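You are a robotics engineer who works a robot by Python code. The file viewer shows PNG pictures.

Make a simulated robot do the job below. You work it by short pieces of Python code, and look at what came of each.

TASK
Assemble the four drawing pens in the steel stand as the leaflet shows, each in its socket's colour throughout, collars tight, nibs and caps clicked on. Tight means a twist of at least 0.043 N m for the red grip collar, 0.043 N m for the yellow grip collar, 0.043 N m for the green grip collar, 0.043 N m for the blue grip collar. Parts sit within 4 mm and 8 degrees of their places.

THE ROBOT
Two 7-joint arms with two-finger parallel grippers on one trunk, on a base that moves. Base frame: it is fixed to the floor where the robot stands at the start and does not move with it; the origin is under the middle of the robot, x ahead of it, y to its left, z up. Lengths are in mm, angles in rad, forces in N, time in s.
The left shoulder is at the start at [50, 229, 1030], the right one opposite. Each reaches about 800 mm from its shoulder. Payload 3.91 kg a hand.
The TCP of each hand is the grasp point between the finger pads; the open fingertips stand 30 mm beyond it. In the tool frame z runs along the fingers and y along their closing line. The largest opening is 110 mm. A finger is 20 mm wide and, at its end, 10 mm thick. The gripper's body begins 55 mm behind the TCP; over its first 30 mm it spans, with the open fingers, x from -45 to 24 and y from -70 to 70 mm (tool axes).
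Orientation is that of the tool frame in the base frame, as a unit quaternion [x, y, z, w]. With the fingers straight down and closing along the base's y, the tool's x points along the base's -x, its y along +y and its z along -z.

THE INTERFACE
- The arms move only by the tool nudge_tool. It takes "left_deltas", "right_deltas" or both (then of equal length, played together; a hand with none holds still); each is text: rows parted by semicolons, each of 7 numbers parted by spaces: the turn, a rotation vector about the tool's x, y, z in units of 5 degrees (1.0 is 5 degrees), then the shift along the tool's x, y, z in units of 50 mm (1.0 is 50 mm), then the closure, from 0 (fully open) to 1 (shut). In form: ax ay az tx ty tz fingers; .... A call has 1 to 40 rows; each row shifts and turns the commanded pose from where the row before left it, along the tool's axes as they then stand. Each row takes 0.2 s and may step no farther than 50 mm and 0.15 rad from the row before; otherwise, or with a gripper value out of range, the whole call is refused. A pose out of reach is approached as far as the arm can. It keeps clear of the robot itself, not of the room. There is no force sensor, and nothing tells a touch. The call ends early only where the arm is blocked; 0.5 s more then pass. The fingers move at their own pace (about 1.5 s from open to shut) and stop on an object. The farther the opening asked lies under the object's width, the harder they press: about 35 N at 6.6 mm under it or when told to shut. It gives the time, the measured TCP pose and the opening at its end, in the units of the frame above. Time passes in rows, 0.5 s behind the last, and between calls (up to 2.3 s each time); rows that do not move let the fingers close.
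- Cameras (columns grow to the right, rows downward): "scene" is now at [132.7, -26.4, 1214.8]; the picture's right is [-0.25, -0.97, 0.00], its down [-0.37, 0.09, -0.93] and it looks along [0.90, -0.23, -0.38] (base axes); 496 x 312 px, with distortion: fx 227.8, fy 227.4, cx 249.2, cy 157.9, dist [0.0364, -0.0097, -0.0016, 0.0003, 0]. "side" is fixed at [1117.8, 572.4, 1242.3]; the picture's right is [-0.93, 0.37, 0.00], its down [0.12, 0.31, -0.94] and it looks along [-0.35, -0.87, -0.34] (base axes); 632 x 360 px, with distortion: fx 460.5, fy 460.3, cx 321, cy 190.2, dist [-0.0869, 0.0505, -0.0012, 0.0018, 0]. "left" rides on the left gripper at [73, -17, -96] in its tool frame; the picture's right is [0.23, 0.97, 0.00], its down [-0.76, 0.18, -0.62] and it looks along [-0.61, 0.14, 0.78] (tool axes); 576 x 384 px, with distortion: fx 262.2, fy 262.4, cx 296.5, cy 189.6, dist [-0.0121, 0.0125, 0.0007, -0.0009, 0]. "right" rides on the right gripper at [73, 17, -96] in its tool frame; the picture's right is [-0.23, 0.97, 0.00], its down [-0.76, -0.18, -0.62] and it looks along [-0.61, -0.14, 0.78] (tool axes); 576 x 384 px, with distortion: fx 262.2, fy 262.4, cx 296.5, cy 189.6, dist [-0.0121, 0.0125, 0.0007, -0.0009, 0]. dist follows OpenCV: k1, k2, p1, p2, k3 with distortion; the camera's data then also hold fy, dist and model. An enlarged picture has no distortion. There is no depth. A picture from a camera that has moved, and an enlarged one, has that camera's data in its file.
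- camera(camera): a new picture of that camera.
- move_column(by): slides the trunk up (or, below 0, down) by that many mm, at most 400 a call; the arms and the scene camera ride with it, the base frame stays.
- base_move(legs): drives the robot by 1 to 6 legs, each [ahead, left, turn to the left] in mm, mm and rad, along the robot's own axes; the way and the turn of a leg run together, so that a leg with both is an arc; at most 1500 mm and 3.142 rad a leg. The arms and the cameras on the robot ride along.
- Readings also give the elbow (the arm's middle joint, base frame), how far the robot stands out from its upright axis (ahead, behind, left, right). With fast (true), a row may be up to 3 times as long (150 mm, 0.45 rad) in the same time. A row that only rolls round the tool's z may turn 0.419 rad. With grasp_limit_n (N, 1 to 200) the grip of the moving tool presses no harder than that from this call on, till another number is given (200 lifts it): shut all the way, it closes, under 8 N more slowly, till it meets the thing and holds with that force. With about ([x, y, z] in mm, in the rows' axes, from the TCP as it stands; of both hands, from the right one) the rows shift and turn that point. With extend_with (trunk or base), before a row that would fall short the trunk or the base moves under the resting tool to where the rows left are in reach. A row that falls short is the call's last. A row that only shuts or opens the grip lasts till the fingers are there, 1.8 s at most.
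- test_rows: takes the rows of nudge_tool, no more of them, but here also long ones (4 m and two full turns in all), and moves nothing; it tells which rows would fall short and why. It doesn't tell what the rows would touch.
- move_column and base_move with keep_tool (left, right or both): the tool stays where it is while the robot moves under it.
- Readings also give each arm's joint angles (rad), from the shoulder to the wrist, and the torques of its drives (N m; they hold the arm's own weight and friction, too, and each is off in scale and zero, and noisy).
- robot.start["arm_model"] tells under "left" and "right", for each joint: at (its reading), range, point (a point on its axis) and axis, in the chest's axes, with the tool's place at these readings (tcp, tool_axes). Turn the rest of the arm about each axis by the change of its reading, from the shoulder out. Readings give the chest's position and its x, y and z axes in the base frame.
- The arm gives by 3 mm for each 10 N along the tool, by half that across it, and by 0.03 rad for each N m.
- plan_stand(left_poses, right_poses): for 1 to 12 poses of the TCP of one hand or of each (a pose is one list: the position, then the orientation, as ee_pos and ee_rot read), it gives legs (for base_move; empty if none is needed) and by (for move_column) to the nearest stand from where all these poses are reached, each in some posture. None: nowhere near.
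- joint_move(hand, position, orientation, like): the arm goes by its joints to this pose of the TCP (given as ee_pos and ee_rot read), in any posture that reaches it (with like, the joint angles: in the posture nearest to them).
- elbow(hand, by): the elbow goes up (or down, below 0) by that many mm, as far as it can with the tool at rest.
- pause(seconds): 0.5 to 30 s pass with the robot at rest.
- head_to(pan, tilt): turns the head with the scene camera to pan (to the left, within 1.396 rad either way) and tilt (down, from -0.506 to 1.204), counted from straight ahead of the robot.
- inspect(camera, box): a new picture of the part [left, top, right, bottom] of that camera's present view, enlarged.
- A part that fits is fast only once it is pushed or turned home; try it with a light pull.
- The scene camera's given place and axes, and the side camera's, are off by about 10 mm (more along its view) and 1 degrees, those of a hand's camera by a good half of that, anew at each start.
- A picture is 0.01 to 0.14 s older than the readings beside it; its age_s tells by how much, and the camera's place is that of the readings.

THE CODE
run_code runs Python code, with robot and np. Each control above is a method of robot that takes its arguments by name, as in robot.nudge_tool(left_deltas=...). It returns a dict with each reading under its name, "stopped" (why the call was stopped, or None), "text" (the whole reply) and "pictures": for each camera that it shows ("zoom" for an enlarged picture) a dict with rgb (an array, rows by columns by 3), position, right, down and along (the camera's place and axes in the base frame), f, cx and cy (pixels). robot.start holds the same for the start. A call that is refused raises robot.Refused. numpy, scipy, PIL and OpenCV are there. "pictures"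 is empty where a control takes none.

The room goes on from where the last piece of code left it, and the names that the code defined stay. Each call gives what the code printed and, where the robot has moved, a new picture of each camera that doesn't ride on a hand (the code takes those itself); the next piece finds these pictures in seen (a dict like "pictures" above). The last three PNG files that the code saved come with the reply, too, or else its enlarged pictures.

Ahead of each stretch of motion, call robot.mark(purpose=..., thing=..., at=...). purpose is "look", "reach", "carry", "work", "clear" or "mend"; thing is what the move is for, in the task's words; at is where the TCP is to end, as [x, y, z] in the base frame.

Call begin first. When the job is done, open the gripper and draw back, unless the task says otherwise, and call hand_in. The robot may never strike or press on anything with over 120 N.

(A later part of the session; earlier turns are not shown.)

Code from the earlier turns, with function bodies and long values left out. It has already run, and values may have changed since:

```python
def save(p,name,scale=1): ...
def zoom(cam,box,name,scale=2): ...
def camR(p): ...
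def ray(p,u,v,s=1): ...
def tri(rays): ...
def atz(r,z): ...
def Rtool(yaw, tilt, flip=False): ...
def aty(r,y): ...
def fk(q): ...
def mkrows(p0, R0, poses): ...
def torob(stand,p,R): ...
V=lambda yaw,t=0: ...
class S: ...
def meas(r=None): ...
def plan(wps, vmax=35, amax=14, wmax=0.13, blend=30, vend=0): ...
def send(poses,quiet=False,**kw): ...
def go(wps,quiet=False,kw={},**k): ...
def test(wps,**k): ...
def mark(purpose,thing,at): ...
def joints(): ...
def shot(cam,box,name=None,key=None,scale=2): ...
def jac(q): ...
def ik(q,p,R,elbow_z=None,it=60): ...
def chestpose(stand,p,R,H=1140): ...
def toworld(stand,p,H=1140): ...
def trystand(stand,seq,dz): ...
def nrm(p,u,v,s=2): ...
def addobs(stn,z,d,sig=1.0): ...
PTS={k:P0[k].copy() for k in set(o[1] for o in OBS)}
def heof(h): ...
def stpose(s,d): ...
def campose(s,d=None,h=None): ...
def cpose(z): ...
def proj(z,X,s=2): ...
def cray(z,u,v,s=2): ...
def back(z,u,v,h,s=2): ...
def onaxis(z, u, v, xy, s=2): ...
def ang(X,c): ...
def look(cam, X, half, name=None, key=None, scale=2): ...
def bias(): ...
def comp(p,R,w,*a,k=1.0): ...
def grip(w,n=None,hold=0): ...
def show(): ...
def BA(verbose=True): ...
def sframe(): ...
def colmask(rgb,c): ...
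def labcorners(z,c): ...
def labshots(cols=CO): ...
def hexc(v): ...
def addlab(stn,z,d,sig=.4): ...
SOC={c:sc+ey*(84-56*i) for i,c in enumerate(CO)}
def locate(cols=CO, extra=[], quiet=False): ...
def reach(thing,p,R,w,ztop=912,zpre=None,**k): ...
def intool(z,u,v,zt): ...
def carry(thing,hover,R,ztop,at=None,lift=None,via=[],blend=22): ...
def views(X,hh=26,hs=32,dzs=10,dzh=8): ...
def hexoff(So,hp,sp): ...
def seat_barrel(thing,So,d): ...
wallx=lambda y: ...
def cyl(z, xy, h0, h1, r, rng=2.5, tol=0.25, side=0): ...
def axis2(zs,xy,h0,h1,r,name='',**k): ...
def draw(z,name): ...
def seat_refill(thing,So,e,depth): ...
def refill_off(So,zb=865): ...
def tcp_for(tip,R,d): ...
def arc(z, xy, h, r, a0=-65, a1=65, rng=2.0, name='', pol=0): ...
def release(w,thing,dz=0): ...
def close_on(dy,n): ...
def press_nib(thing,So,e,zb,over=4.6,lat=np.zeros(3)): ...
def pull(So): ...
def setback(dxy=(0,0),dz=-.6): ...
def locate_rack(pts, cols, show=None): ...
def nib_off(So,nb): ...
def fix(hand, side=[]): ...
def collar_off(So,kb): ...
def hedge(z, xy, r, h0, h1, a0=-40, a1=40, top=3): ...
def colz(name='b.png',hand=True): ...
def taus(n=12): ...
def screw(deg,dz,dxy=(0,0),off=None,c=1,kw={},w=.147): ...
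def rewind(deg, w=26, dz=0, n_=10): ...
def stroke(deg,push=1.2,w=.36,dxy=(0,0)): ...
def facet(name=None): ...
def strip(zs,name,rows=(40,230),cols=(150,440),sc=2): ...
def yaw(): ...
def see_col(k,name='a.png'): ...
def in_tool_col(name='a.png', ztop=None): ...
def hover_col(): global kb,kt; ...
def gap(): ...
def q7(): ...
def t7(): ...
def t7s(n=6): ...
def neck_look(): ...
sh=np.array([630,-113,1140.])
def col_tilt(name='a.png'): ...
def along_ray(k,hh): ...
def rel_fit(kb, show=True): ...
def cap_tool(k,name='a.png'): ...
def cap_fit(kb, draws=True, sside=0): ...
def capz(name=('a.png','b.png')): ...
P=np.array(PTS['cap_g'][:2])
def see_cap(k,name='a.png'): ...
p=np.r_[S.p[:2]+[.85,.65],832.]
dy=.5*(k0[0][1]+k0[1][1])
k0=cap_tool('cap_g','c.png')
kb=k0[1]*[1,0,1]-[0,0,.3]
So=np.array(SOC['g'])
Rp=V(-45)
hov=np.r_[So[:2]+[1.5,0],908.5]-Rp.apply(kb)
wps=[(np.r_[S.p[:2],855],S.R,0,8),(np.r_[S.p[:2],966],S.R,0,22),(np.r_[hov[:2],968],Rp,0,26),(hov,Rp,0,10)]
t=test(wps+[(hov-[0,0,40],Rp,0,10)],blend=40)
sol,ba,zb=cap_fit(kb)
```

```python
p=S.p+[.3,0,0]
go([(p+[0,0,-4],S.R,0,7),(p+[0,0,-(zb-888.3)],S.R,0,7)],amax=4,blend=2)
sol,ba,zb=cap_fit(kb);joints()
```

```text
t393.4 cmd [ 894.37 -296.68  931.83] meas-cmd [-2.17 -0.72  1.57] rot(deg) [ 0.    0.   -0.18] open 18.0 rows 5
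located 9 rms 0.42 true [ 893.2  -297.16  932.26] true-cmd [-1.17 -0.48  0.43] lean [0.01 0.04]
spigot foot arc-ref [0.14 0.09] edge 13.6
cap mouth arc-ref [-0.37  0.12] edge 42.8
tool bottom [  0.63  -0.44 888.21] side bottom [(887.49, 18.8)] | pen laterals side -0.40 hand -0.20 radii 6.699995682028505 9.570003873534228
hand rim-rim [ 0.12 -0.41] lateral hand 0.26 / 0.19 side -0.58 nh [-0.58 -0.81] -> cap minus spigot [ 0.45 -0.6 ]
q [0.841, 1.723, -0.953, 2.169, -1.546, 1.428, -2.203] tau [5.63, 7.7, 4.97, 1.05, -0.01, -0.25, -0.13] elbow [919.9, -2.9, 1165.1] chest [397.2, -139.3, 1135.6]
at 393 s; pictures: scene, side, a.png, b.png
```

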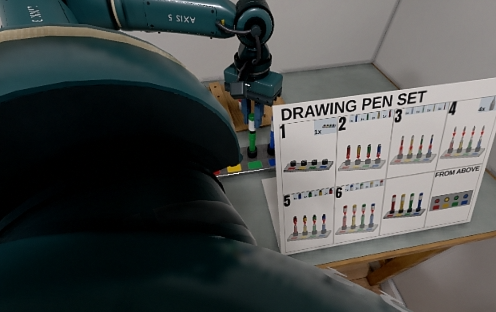

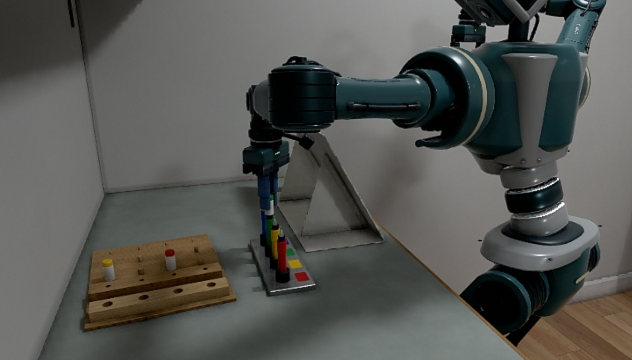

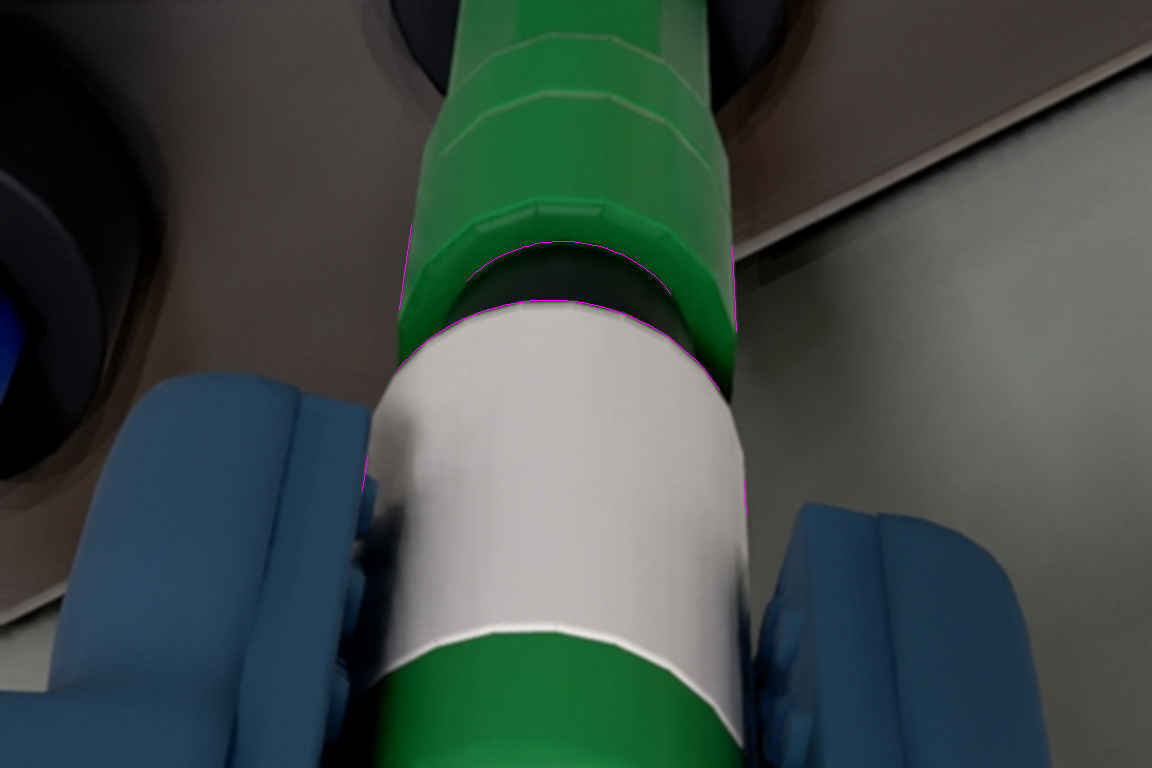

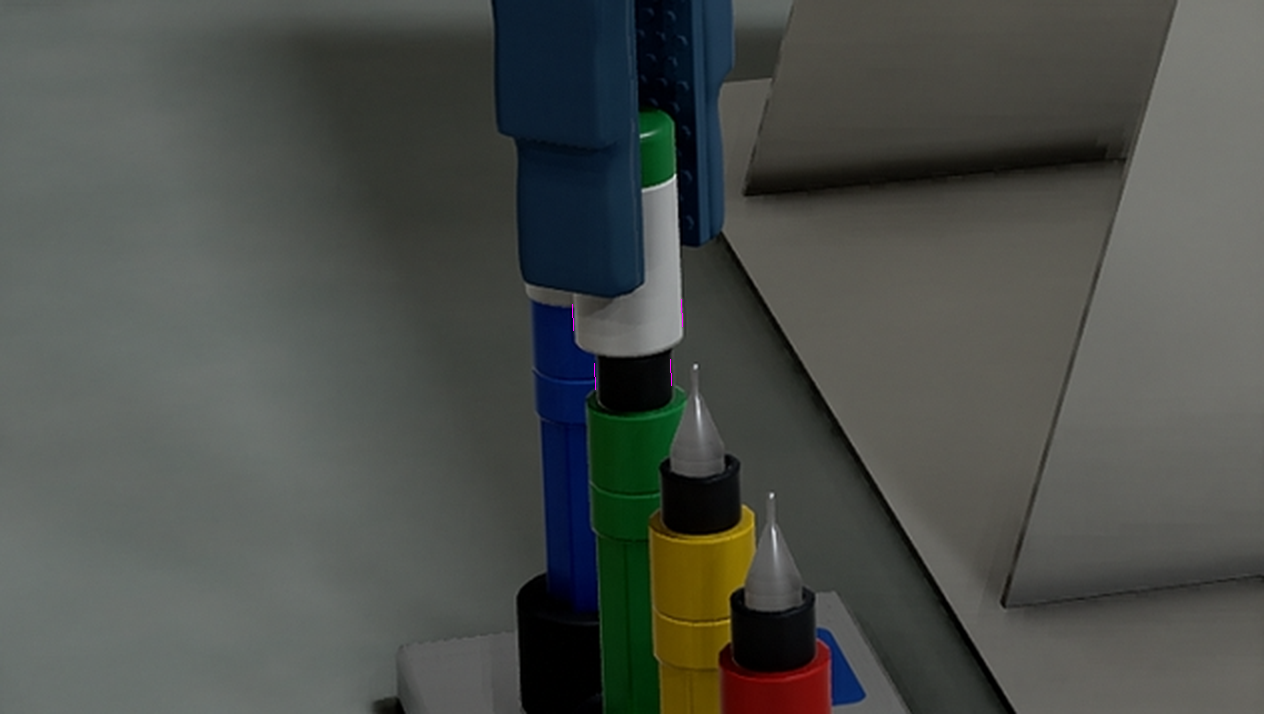

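```python
mark('work','green cap',[So[0],So[1],920])
def cap_on(corr,zb):
    z0=S.tp[2]-zb;c0=S.p[2]-zb
    p=S.p+[corr[0],corr[1],0]
    go([(p+[0,0,-.3],S.R,0,1.5),(p+[0,0,-(zb-881.5)],S.R,0,2.5)],amax=2,blend=.3)
    locate();zs=look('side',np.r_[So[:2],880],12)
    e=hedge(zs,So,9.5,878.3,890,top=1)[0][0];print('mouth',e,'by tool',S.tp[2]-z0)
    if e>883.5 or S.tp[2]-z0>883.5:
        capz();print('CAUGHT');return False
    S.seat=S.p+[0,0,875.9-e]
    go([(S.seat+[0,0,-5],S.R,0,2.5)],amax=2)
    capz();joints();return True
cap_on([-.4,.5],zb)
```

```text
t394.5 cmd [ 893.97 -296.18  925.84] meas-cmd [-2.27  0.08  0.26] rot(deg) [ 0.    0.   -0.18] open 18.0 rows 4
located 9 rms 0.44 true [ 892.91 -296.42  925.87] true-cmd [-1.06 -0.23  0.03] lean [0.01 0.03]
mouth 881.66 by tool 881.0961667758821
t396.0 cmd [ 893.97 -296.18  915.08] meas-cmd [-2.07 -0.92  4.42] rot(deg) [-0.04 -0.11  0.08] open 18.0 rows 6
located 9 rms 0.35 true [ 892.68 -296.78  920.45] true-cmd [-1.29 -0.6   5.37] lean [ 0.12 -0.01]
tool bottom [  0.2   -0.11 876.4 ] side mouth [(874.68, 0.7), (875.68, 9.2), (886.8, 3.4)] band [(907.12, 17.4)] collar line [(860.16, 5.5), (860.84, 7.0)]
q [0.82, 1.716, -0.974, 2.168, -1.574, 1.391, -2.196] tau [3.25, 6.25, 2.15, 1.49, 0.09, -0.52, -0.13] elbow [919.3, -2.9, 1164.4] chest [395.7, -138.7, 1135.3]
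at 396 s; pictures: scene, side, b.png, a.png
```

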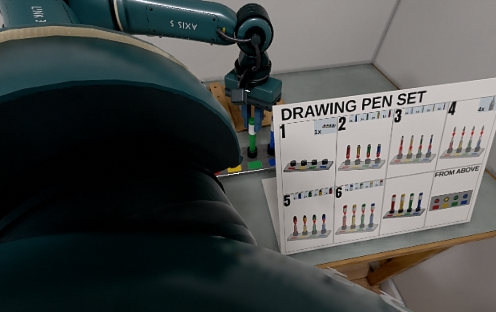

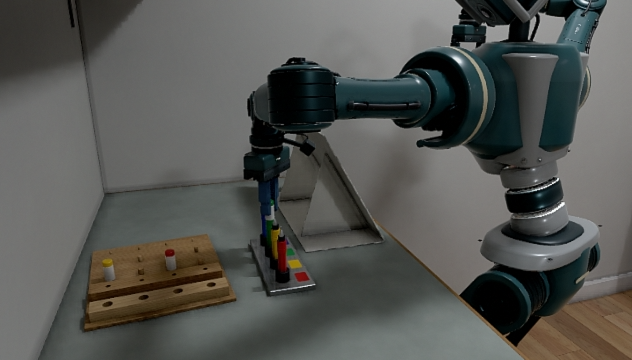

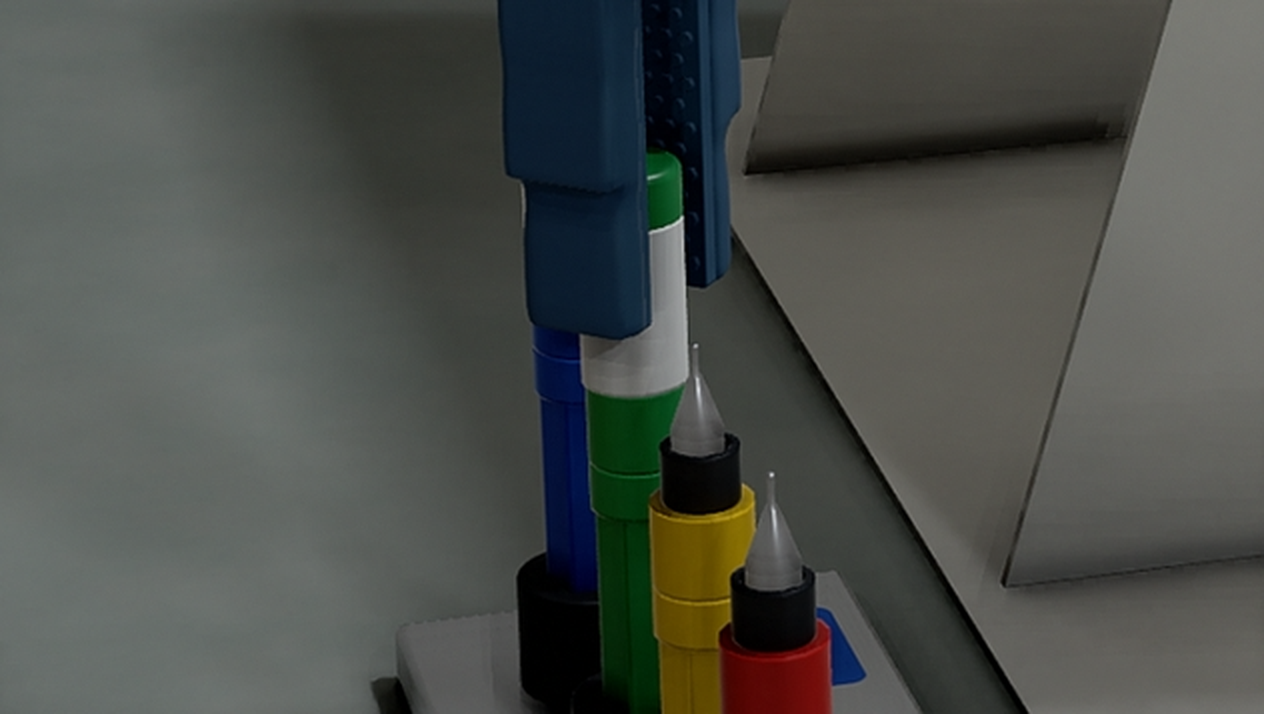

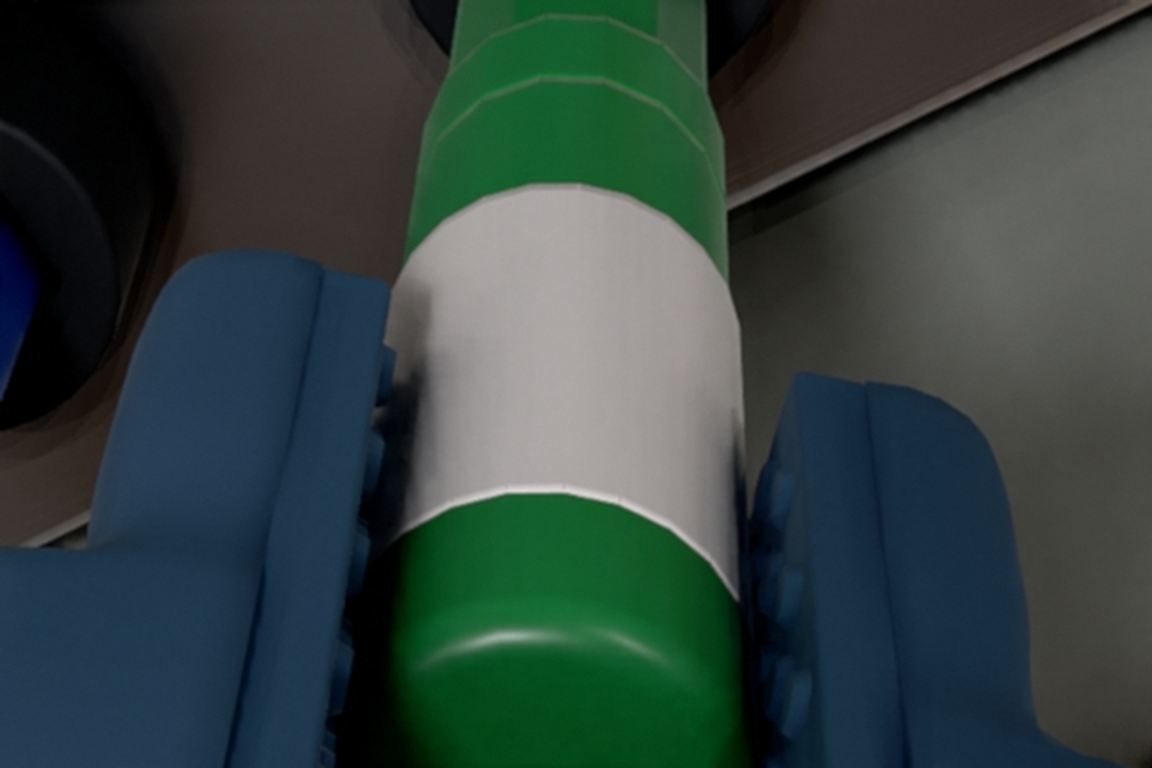

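```python
def cap_pull():
    go([(S.seat+[0,0,3.5],S.R,0,5)],amax=4)
    capz()
    m=hedge(S.s,So,9.5,874,884,top=1)[0][0];l=max(h for h,g in hedge(S.s,So,8.9,858,868,a0=-60,a1=-10,top=2))
    print('mouth',m,'collar line',l,'difference %.2f'%(m-l));return l>862 and m-l<15.4
ok=cap_pull();print(ok)
if ok: setback(dz=-.3)
Rb=V(-10,12);G=np.r_[PTS['cap_y'][:2],815.]
pg=tcp_for(G,Rb,17);print(pg)
wps=[(np.r_[S.p[:2],966],V(-42),29,20),(pg+[1.5,1,112],Rb,29,28),(pg+[1.5,1,47],Rb,29,14)]
print(test(wps+[(pg+[4,0,0],Rb,29,14)],blend=16,wmax=.145),len(plan(wps,blend=16,wmax=.145)))
print(np.linalg.norm(pg-190*Rb.apply([0,0,1])-sh))
```

```text
t396.9 cmd [ 893.97 -296.18  923.58] meas-cmd [-1.67 -0.62  0.12] rot(deg) [ 0.    0.   -0.03] open 18.0 rows 3
located 9 rms 0.30 true [ 892.78 -296.43  923.77] true-cmd [-1.18 -0.24  0.19] lean [0.01 0.02]
tool bottom [  0.22   0.27 879.72] side mouth [(876.84, 0.7), (877.92, 8.6), (889.0, 3.3)] band [(909.44, 16.5)] collar line [(862.28, 5.3), (863.0, 6.8)]
mouth 877.92 collar line 863.0 difference 14.92
True
[1215.52 -310.54  831.63]
every row is in reach 20
591.7456535163012
at 398 s; pictures: scene, side, b.png, a.png
```

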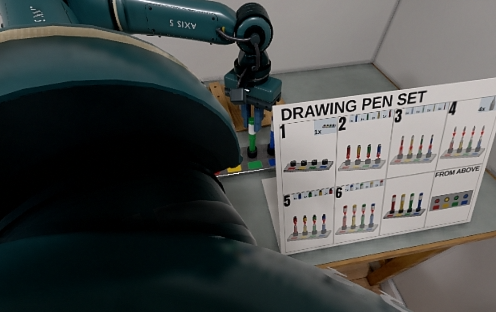

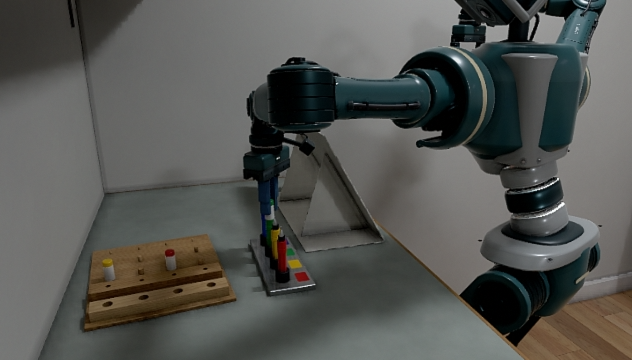

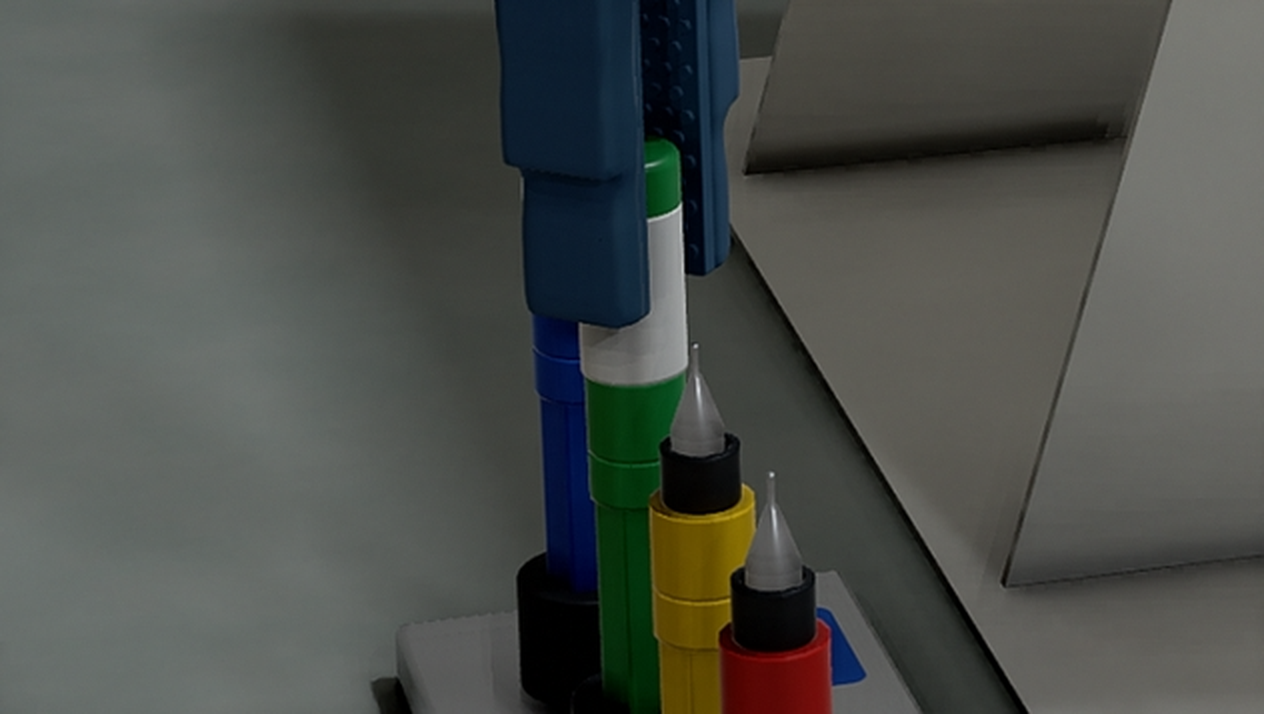

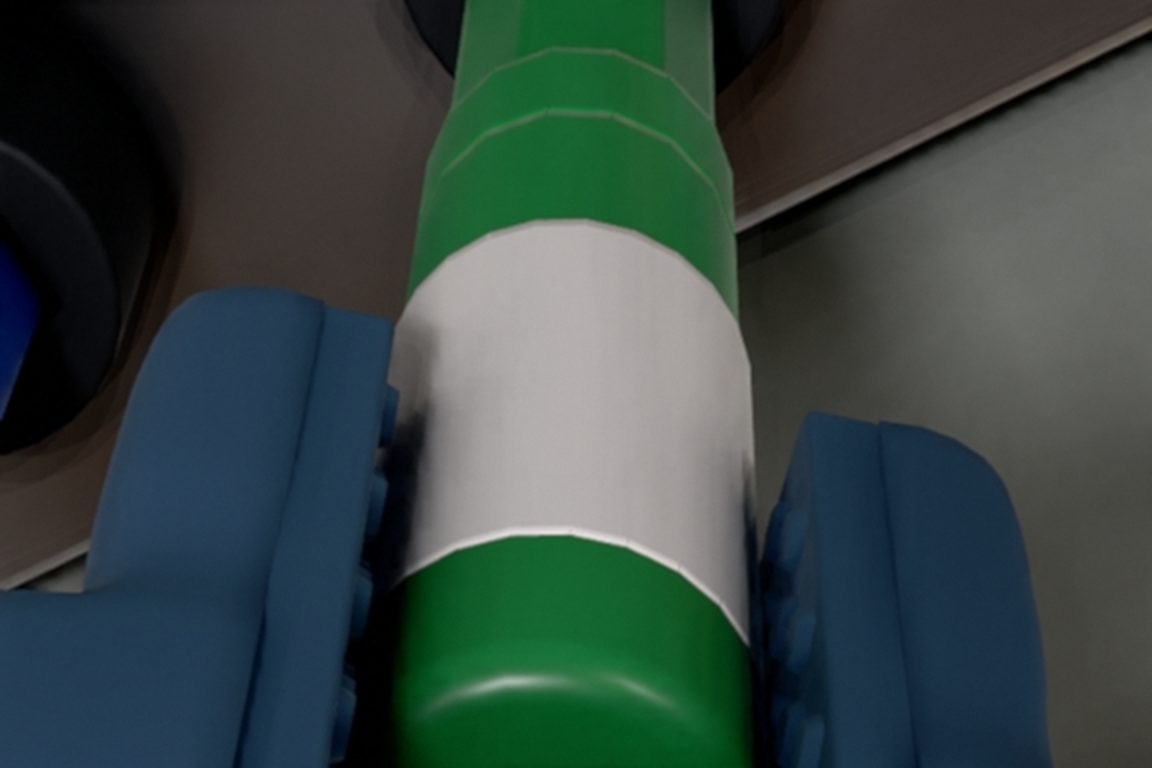

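```python
release(29,'green cap')
mark('reach','yellow cap',pg)
go(wps,blend=16,wmax=.145)
d=see_cap('cap_y');joints();print('wanted',G[:2]-pg[:2],'-> shift',d-(G[:2]-pg[:2]))
S.s=look('side',np.r_[SOC['g'][:2],870],30,'b.png')
print('green pen: mouth',hedge(S.s,SOC['g'],9.5,872,890,top=1),'line',hedge(S.s,SOC['g'],8.9,858,870,a0=-60,a1=-10,top=2))
```

```text
t402.6 cmd [1217.02 -309.54  878.63] meas-cmd [-1.32 -1.46  0.67] rot(deg) [-0.19  0.02 -0.29] open 28.8 rows 20
 band near rim arc-ref [2.32 0.07] edge 18.2
 foot near rim arc-ref [0.04 0.03] edge 6.3
cap minus measured tcp [ 5.63 -0.08] [ 5.67 -0.06] meas-cmd [-1.32 -1.46  0.67]
q [0.972, 1.22, -0.846, 0.745, -1.92, 1.349, -2.602] tau [11.06, 8.77, 3.69, 2.09, -0.03, -0.34, -0.19] elbow [937.3, -125.6, 1081.7] chest [398.5, -138.3, 1140.2]
wanted [ 3.48 -0.61] -> shift [2.17 0.54]
green pen: mouth [(875.96, 9.1)] line [(860.52, 5.0), (861.24, 6.0)]
at 403 s; pictures: scene, side, a.png, b.png
```

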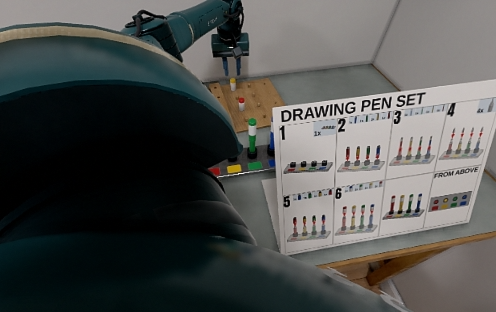

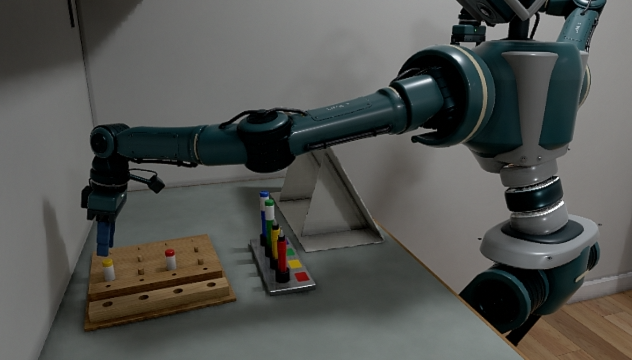

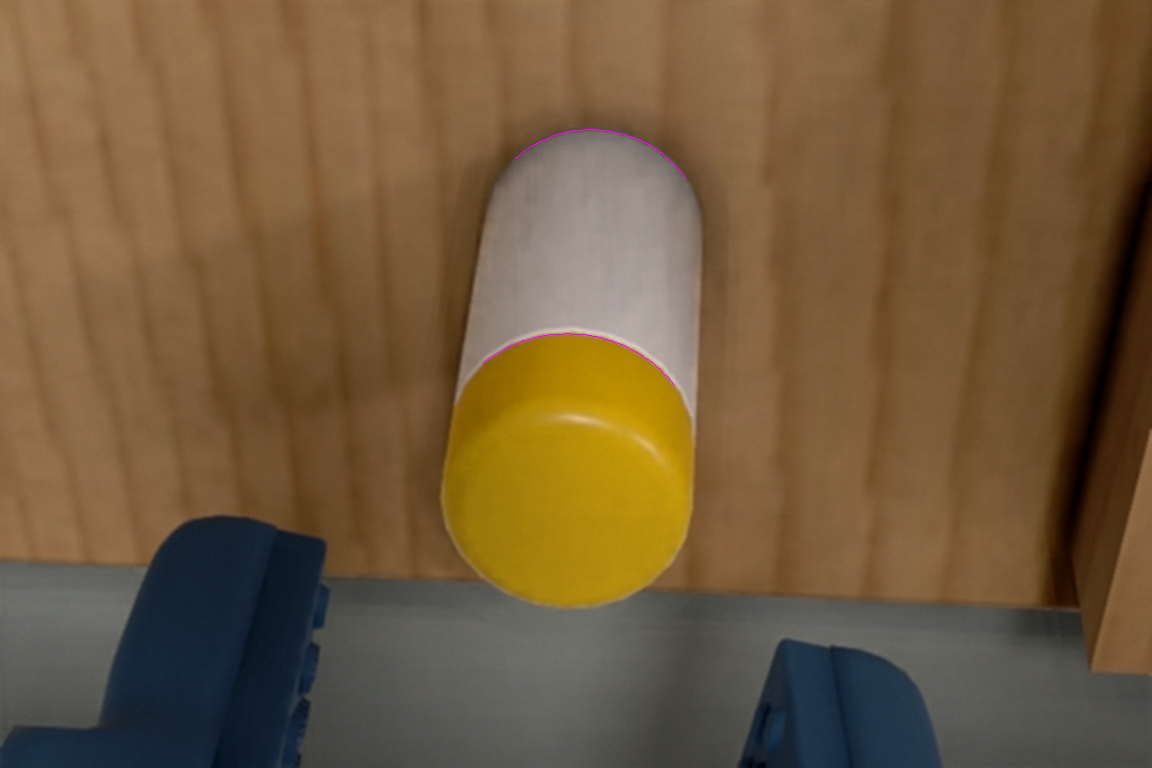

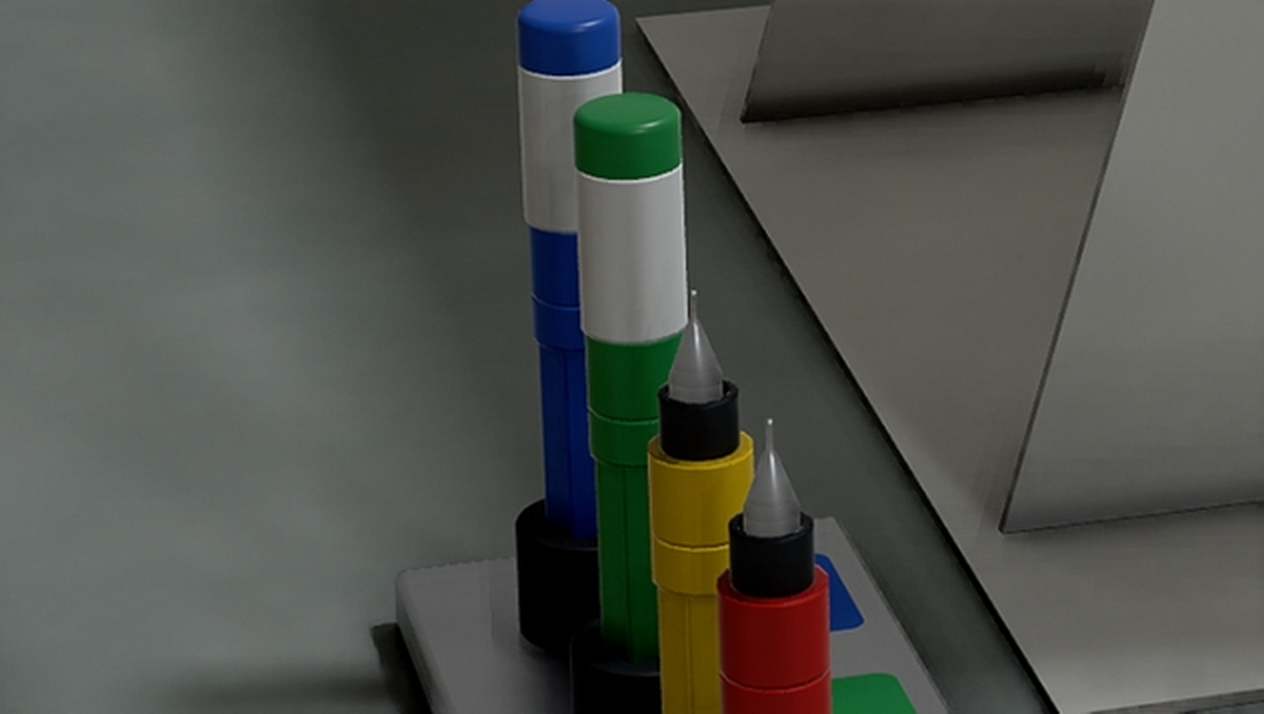

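```python
p=np.r_[S.p[:2]+[1.8,.5],831.6]
go([(p+[0,0,32],S.R,29,10),(p,S.R,29,10)],amax=5,blend=8)
k0=cap_tool('cap_y','c.png');dy=.5*(k0[0][1]+k0[1][1]);assert abs(dy)<2.5 and abs(k0[0][0])<4
close_on(dy,30)
k0=cap_tool('cap_y','c.png');kb=k0[1]*[1,0,1];print(kb,(k0[0]-k0[1])/31,S.R.inv().apply([0,0,1]))
So=np.array(SOC['y']);Rp=V(-45,12)
hov=np.r_[So[:2]+[1.1,0],909]-Rp.apply(kb)
mark('carry','yellow cap',hov-[0,0,33])
wps=[(np.r_[S.p[:2],855],S.R,0,8),(np.r_[S.p[:2],905],S.R,0,18),(np.r_[.5*(S.p[:2]+hov[:2]),970],V(-25,12),0,28),(np.r_[hov[:2],970],Rp,0,28),(hov,Rp,0,10)]
t=test(wps+[(hov-[0,0,40],Rp,0,10)],blend=25);print(t);assert 'every row' in t
go(wps,blend=25)
sol,ba,zb=cap_fit(kb);joints()
```

```text
t404.3 cmd [1218.82 -309.04  831.6 ] meas-cmd [-0.62 -2.26 -0.2 ] rot(deg) [-0.18  0.15 -0.28] open 28.8 rows 7
 band near rim arc-ref [ 2.02 -0.81] edge 19.3
 foot near rim arc-ref [ 2.14 -0.79] edge 9.1
in tool [-0.22 -0.1  13.03] at commanded height [-0.39 -0.07 13.27]
in tool [ 6.06  0.04 43.38] at commanded height [ 5.95  0.06 43.62]
t405.2 cmd [1218.82 -309.04  831.6 ] meas-cmd [-0.62 -2.16 -0.2 ] rot(deg) [-0.18  0.15 -0.28] open 17.9 rows 1
 band near rim arc-ref [ 2.12 -0.71] edge 18.8
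 foot near rim arc-ref [ 2.22 -0.68] edge 9.3
in tool [-0.31 -0.09 13.04] at commanded height [-0.48 -0.06 13.29]
in tool [ 5.98  0.07 43.4 ] at commanded height [ 5.87  0.09 43.63]
[ 5.93  0.   43.52] [-0.2  -0.   -0.98] [-0.21  0.   -0.98]
every row is in reach
t409.8 cmd [ 894.64 -238.02  952.8 ] meas-cmd [-2.14  0.22  1.  ] rot(deg) [-0.05  0.46 -0.07] open 17.8 rows 21
located 9 rms 0.42 true [ 893.88 -238.41  953.79] true-cmd [-0.75 -0.39  0.99] lean [ 8.   -8.42]
spigot foot arc-ref [0.3  0.03] edge 17.1
cap mouth arc-ref [-0.15  0.1 ] edge 11.3
tool bottom [  0.01  -0.4  909.98] side bottom [(911.34, 4.2)] | pen laterals side -0.46 hand -0.18 radii 6.759997062167936 9.349990590365755
hand rim-rim [-0.44 -0.32] lateral hand 0.52 / 0.46 side 0.78 nh [-0.62 -0.79] -> cap minus spigot [-0.81  0.01]
q [0.918, 2.105, -1.11, 2.414, -1.609, 1.121, -2.253] tau [2.14, 5.88, 3.94, -0.14, -0.14, -0.39, -0.1] elbow [859.6, 76.3, 1229.3] chest [397.4, -138.6, 1135.9]
at 410 s; pictures: scene, side, c.png, a.png, b.png
```

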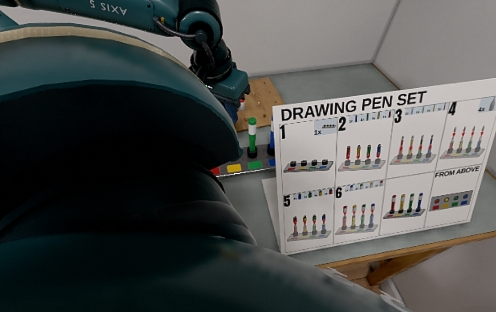

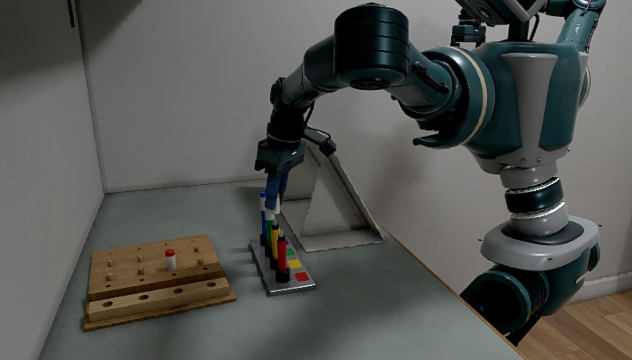

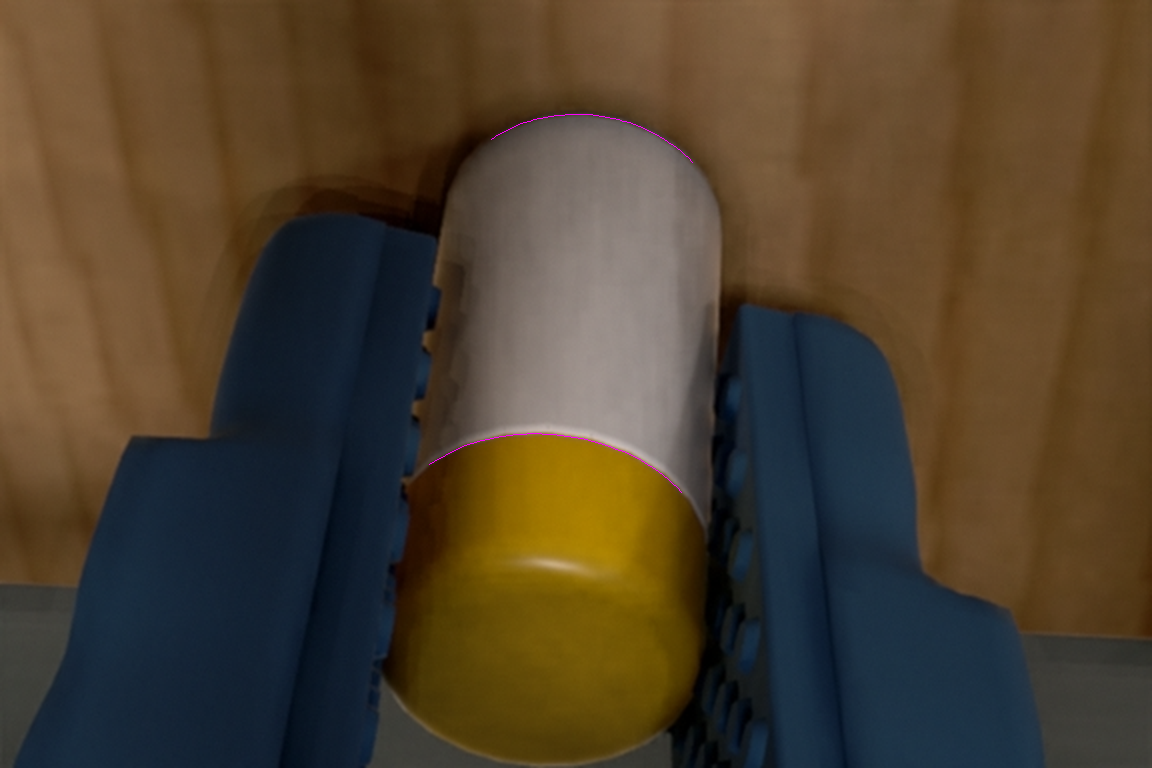

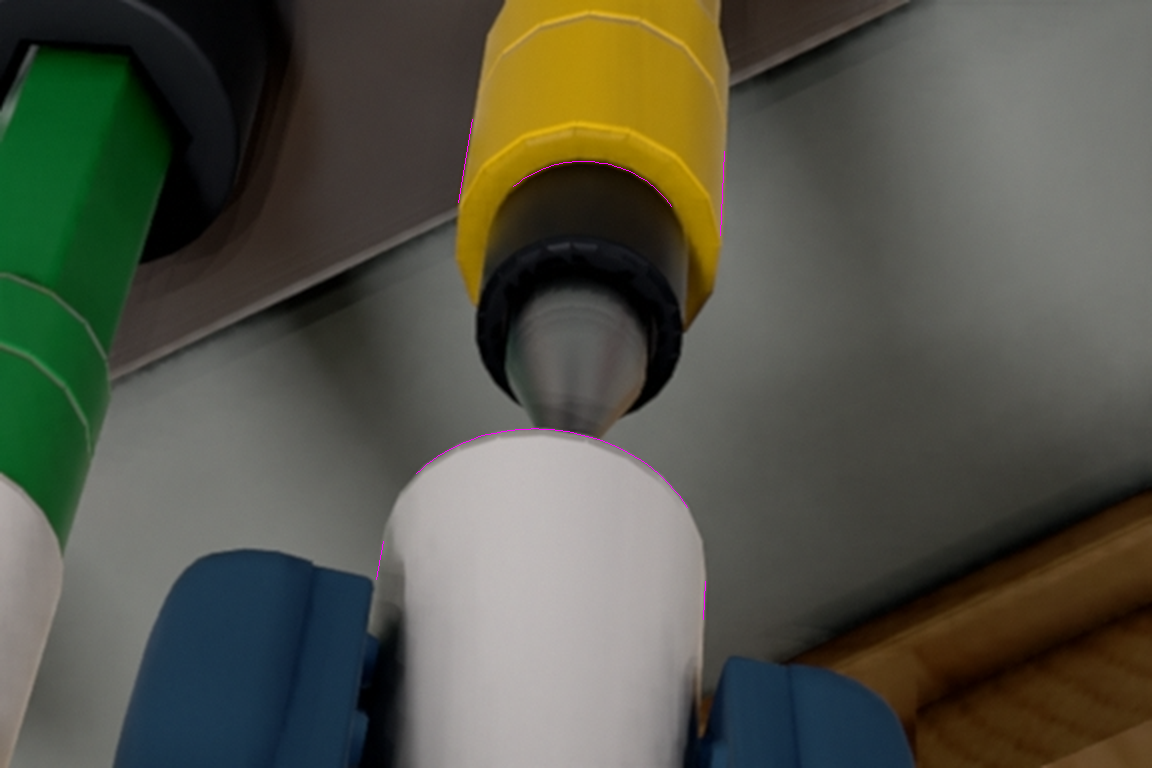

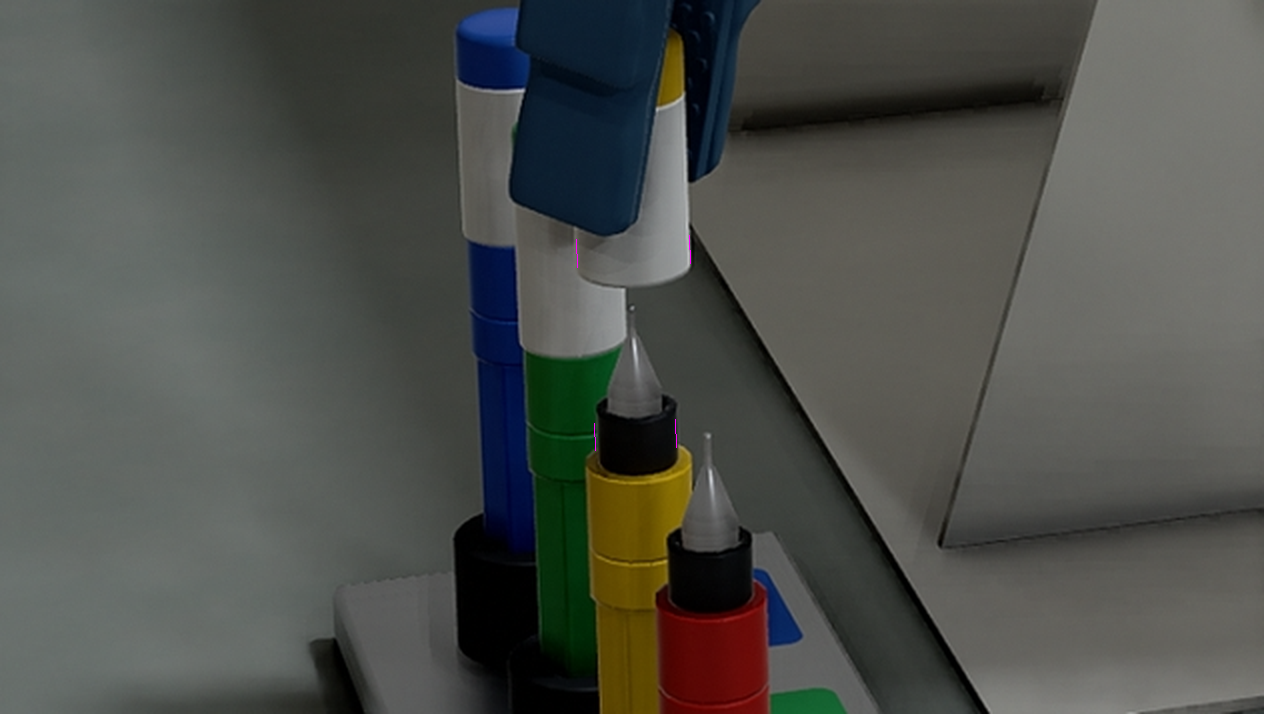

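```python
p=S.p+[.55,.15,0]
go([(p+[0,0,-4],S.R,0,7),(p+[0,0,-(910.6-888.3)],S.R,0,7)],amax=4,blend=2)
sol,ba,zb=cap_fit(kb);joints()
```

```text
t411.3 cmd [ 895.19 -237.87  930.5 ] meas-cmd [-1.69 -0.33  1.8 ] rot(deg) [ 0.01  0.31 -0.06] open 17.8 rows 5
located 9 rms 0.33 true [ 894.16 -238.71  931.53] true-cmd [-1.03 -0.84  1.03] lean [ 8.12 -8.36]
spigot foot arc-ref [ 0.34 -0.01] edge 17.3
cap mouth arc-ref [-0.2   0.17] edge 35.7
tool bottom [  0.38  -0.64 887.72] side bottom [(888.28, 20.4)] | pen laterals side -0.44 hand -0.18 radii 6.739996409316367 9.610006898152632
hand rim-rim [-0.17 -0.46] lateral hand 0.47 / 0.45 side -0.33 nh [-0.61 -0.79] -> cap minus spigot [ 0.15 -0.7 ]
q [0.885, 2.075, -1.173, 2.41, -1.693, 1.059, -2.215] tau [2.43, 6.48, 4.03, 0.84, -0.17, -0.38, -0.11] elbow [864.6, 69.9, 1232.5] chest [397.4, -138.6, 1135.9]
at 411 s; pictures: scene, side, a.png, b.png
```

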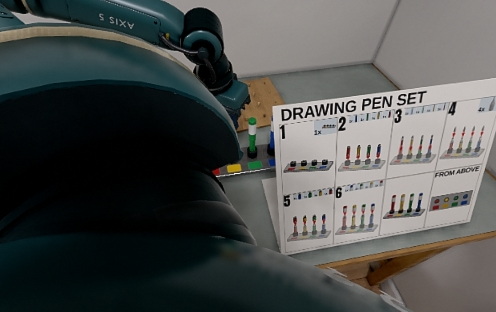

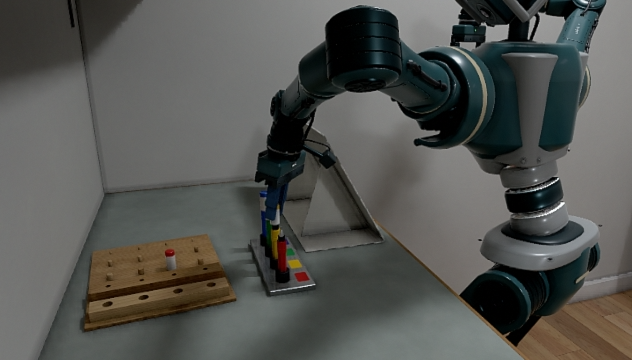

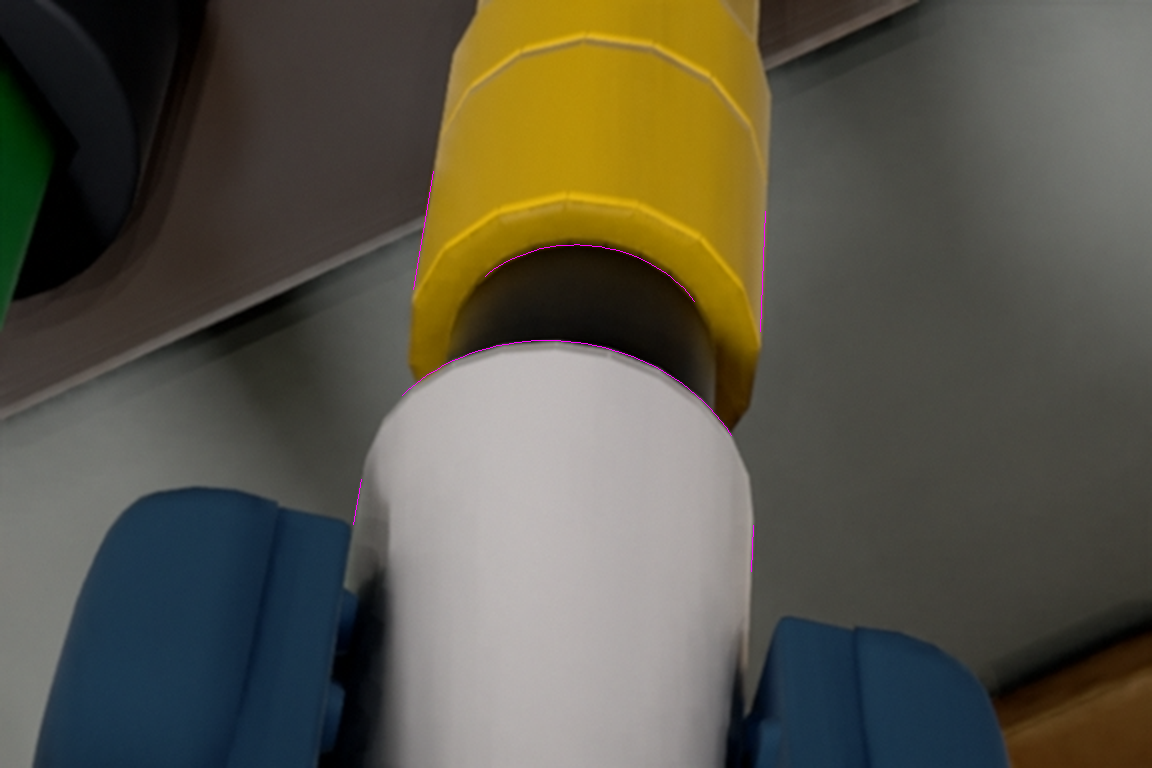

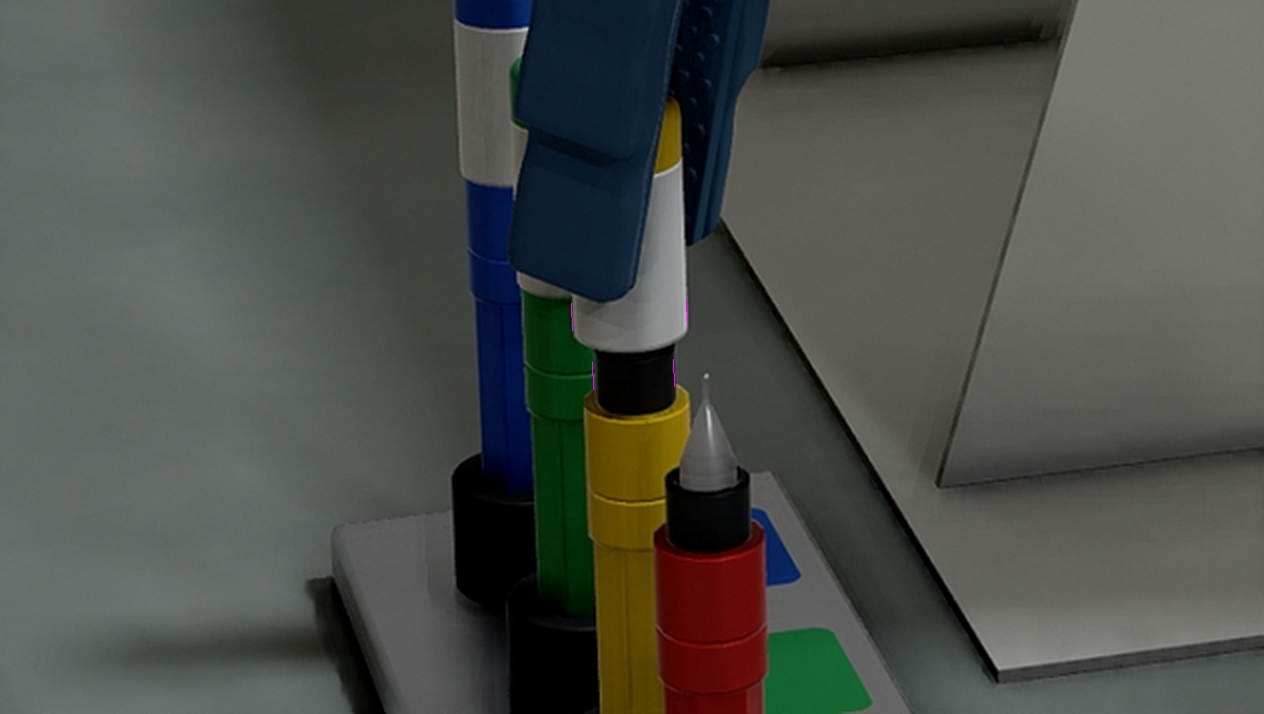

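```python
mark('work','yellow cap',S.p-[0,0,12.4])
cap_on([-.1,.6],zb)
```

```text
t412.5 cmd [ 895.09 -237.27  923.72] meas-cmd [-0.69 -0.23  0.88] rot(deg) [ 0.01  0.31 -0.06] open 17.8 rows 5
located 9 rms 0.28 true [ 894.7  -237.67  924.72] true-cmd [-0.38 -0.4   1.  ] lean [ 8.12 -8.39]
mouth 881.1 by tool 881.4704732450728
t413.9 cmd [ 895.09 -237.27  913.52] meas-cmd [-0.59 -0.63  5.98] rot(deg) [-0.09  0.11  0.06] open 17.8 rows 6
located 9 rms 0.26 true [ 894.07 -238.11  919.31] true-cmd [-1.02 -0.84  5.79] lean [ 8.33 -8.47]
tool bottom [  0.44  -0.14 875.51] side mouth [(875.4, 8.6), (876.48, 5.0), (884.52, 2.4)] band [(907.16, 9.7)] collar line [(860.08, 6.5), (860.8, 7.4)]
q [0.866, 2.059, -1.208, 2.405, -1.744, 1.025, -2.19] tau [0.05, 4.6, 0.93, 1.37, 0.11, -0.17, -0.09] elbow [869.9, 63.0, 1223.1] chest [395.5, -138.4, 1136.3]
at 414 s; pictures: scene, side, b.png, a.png
```

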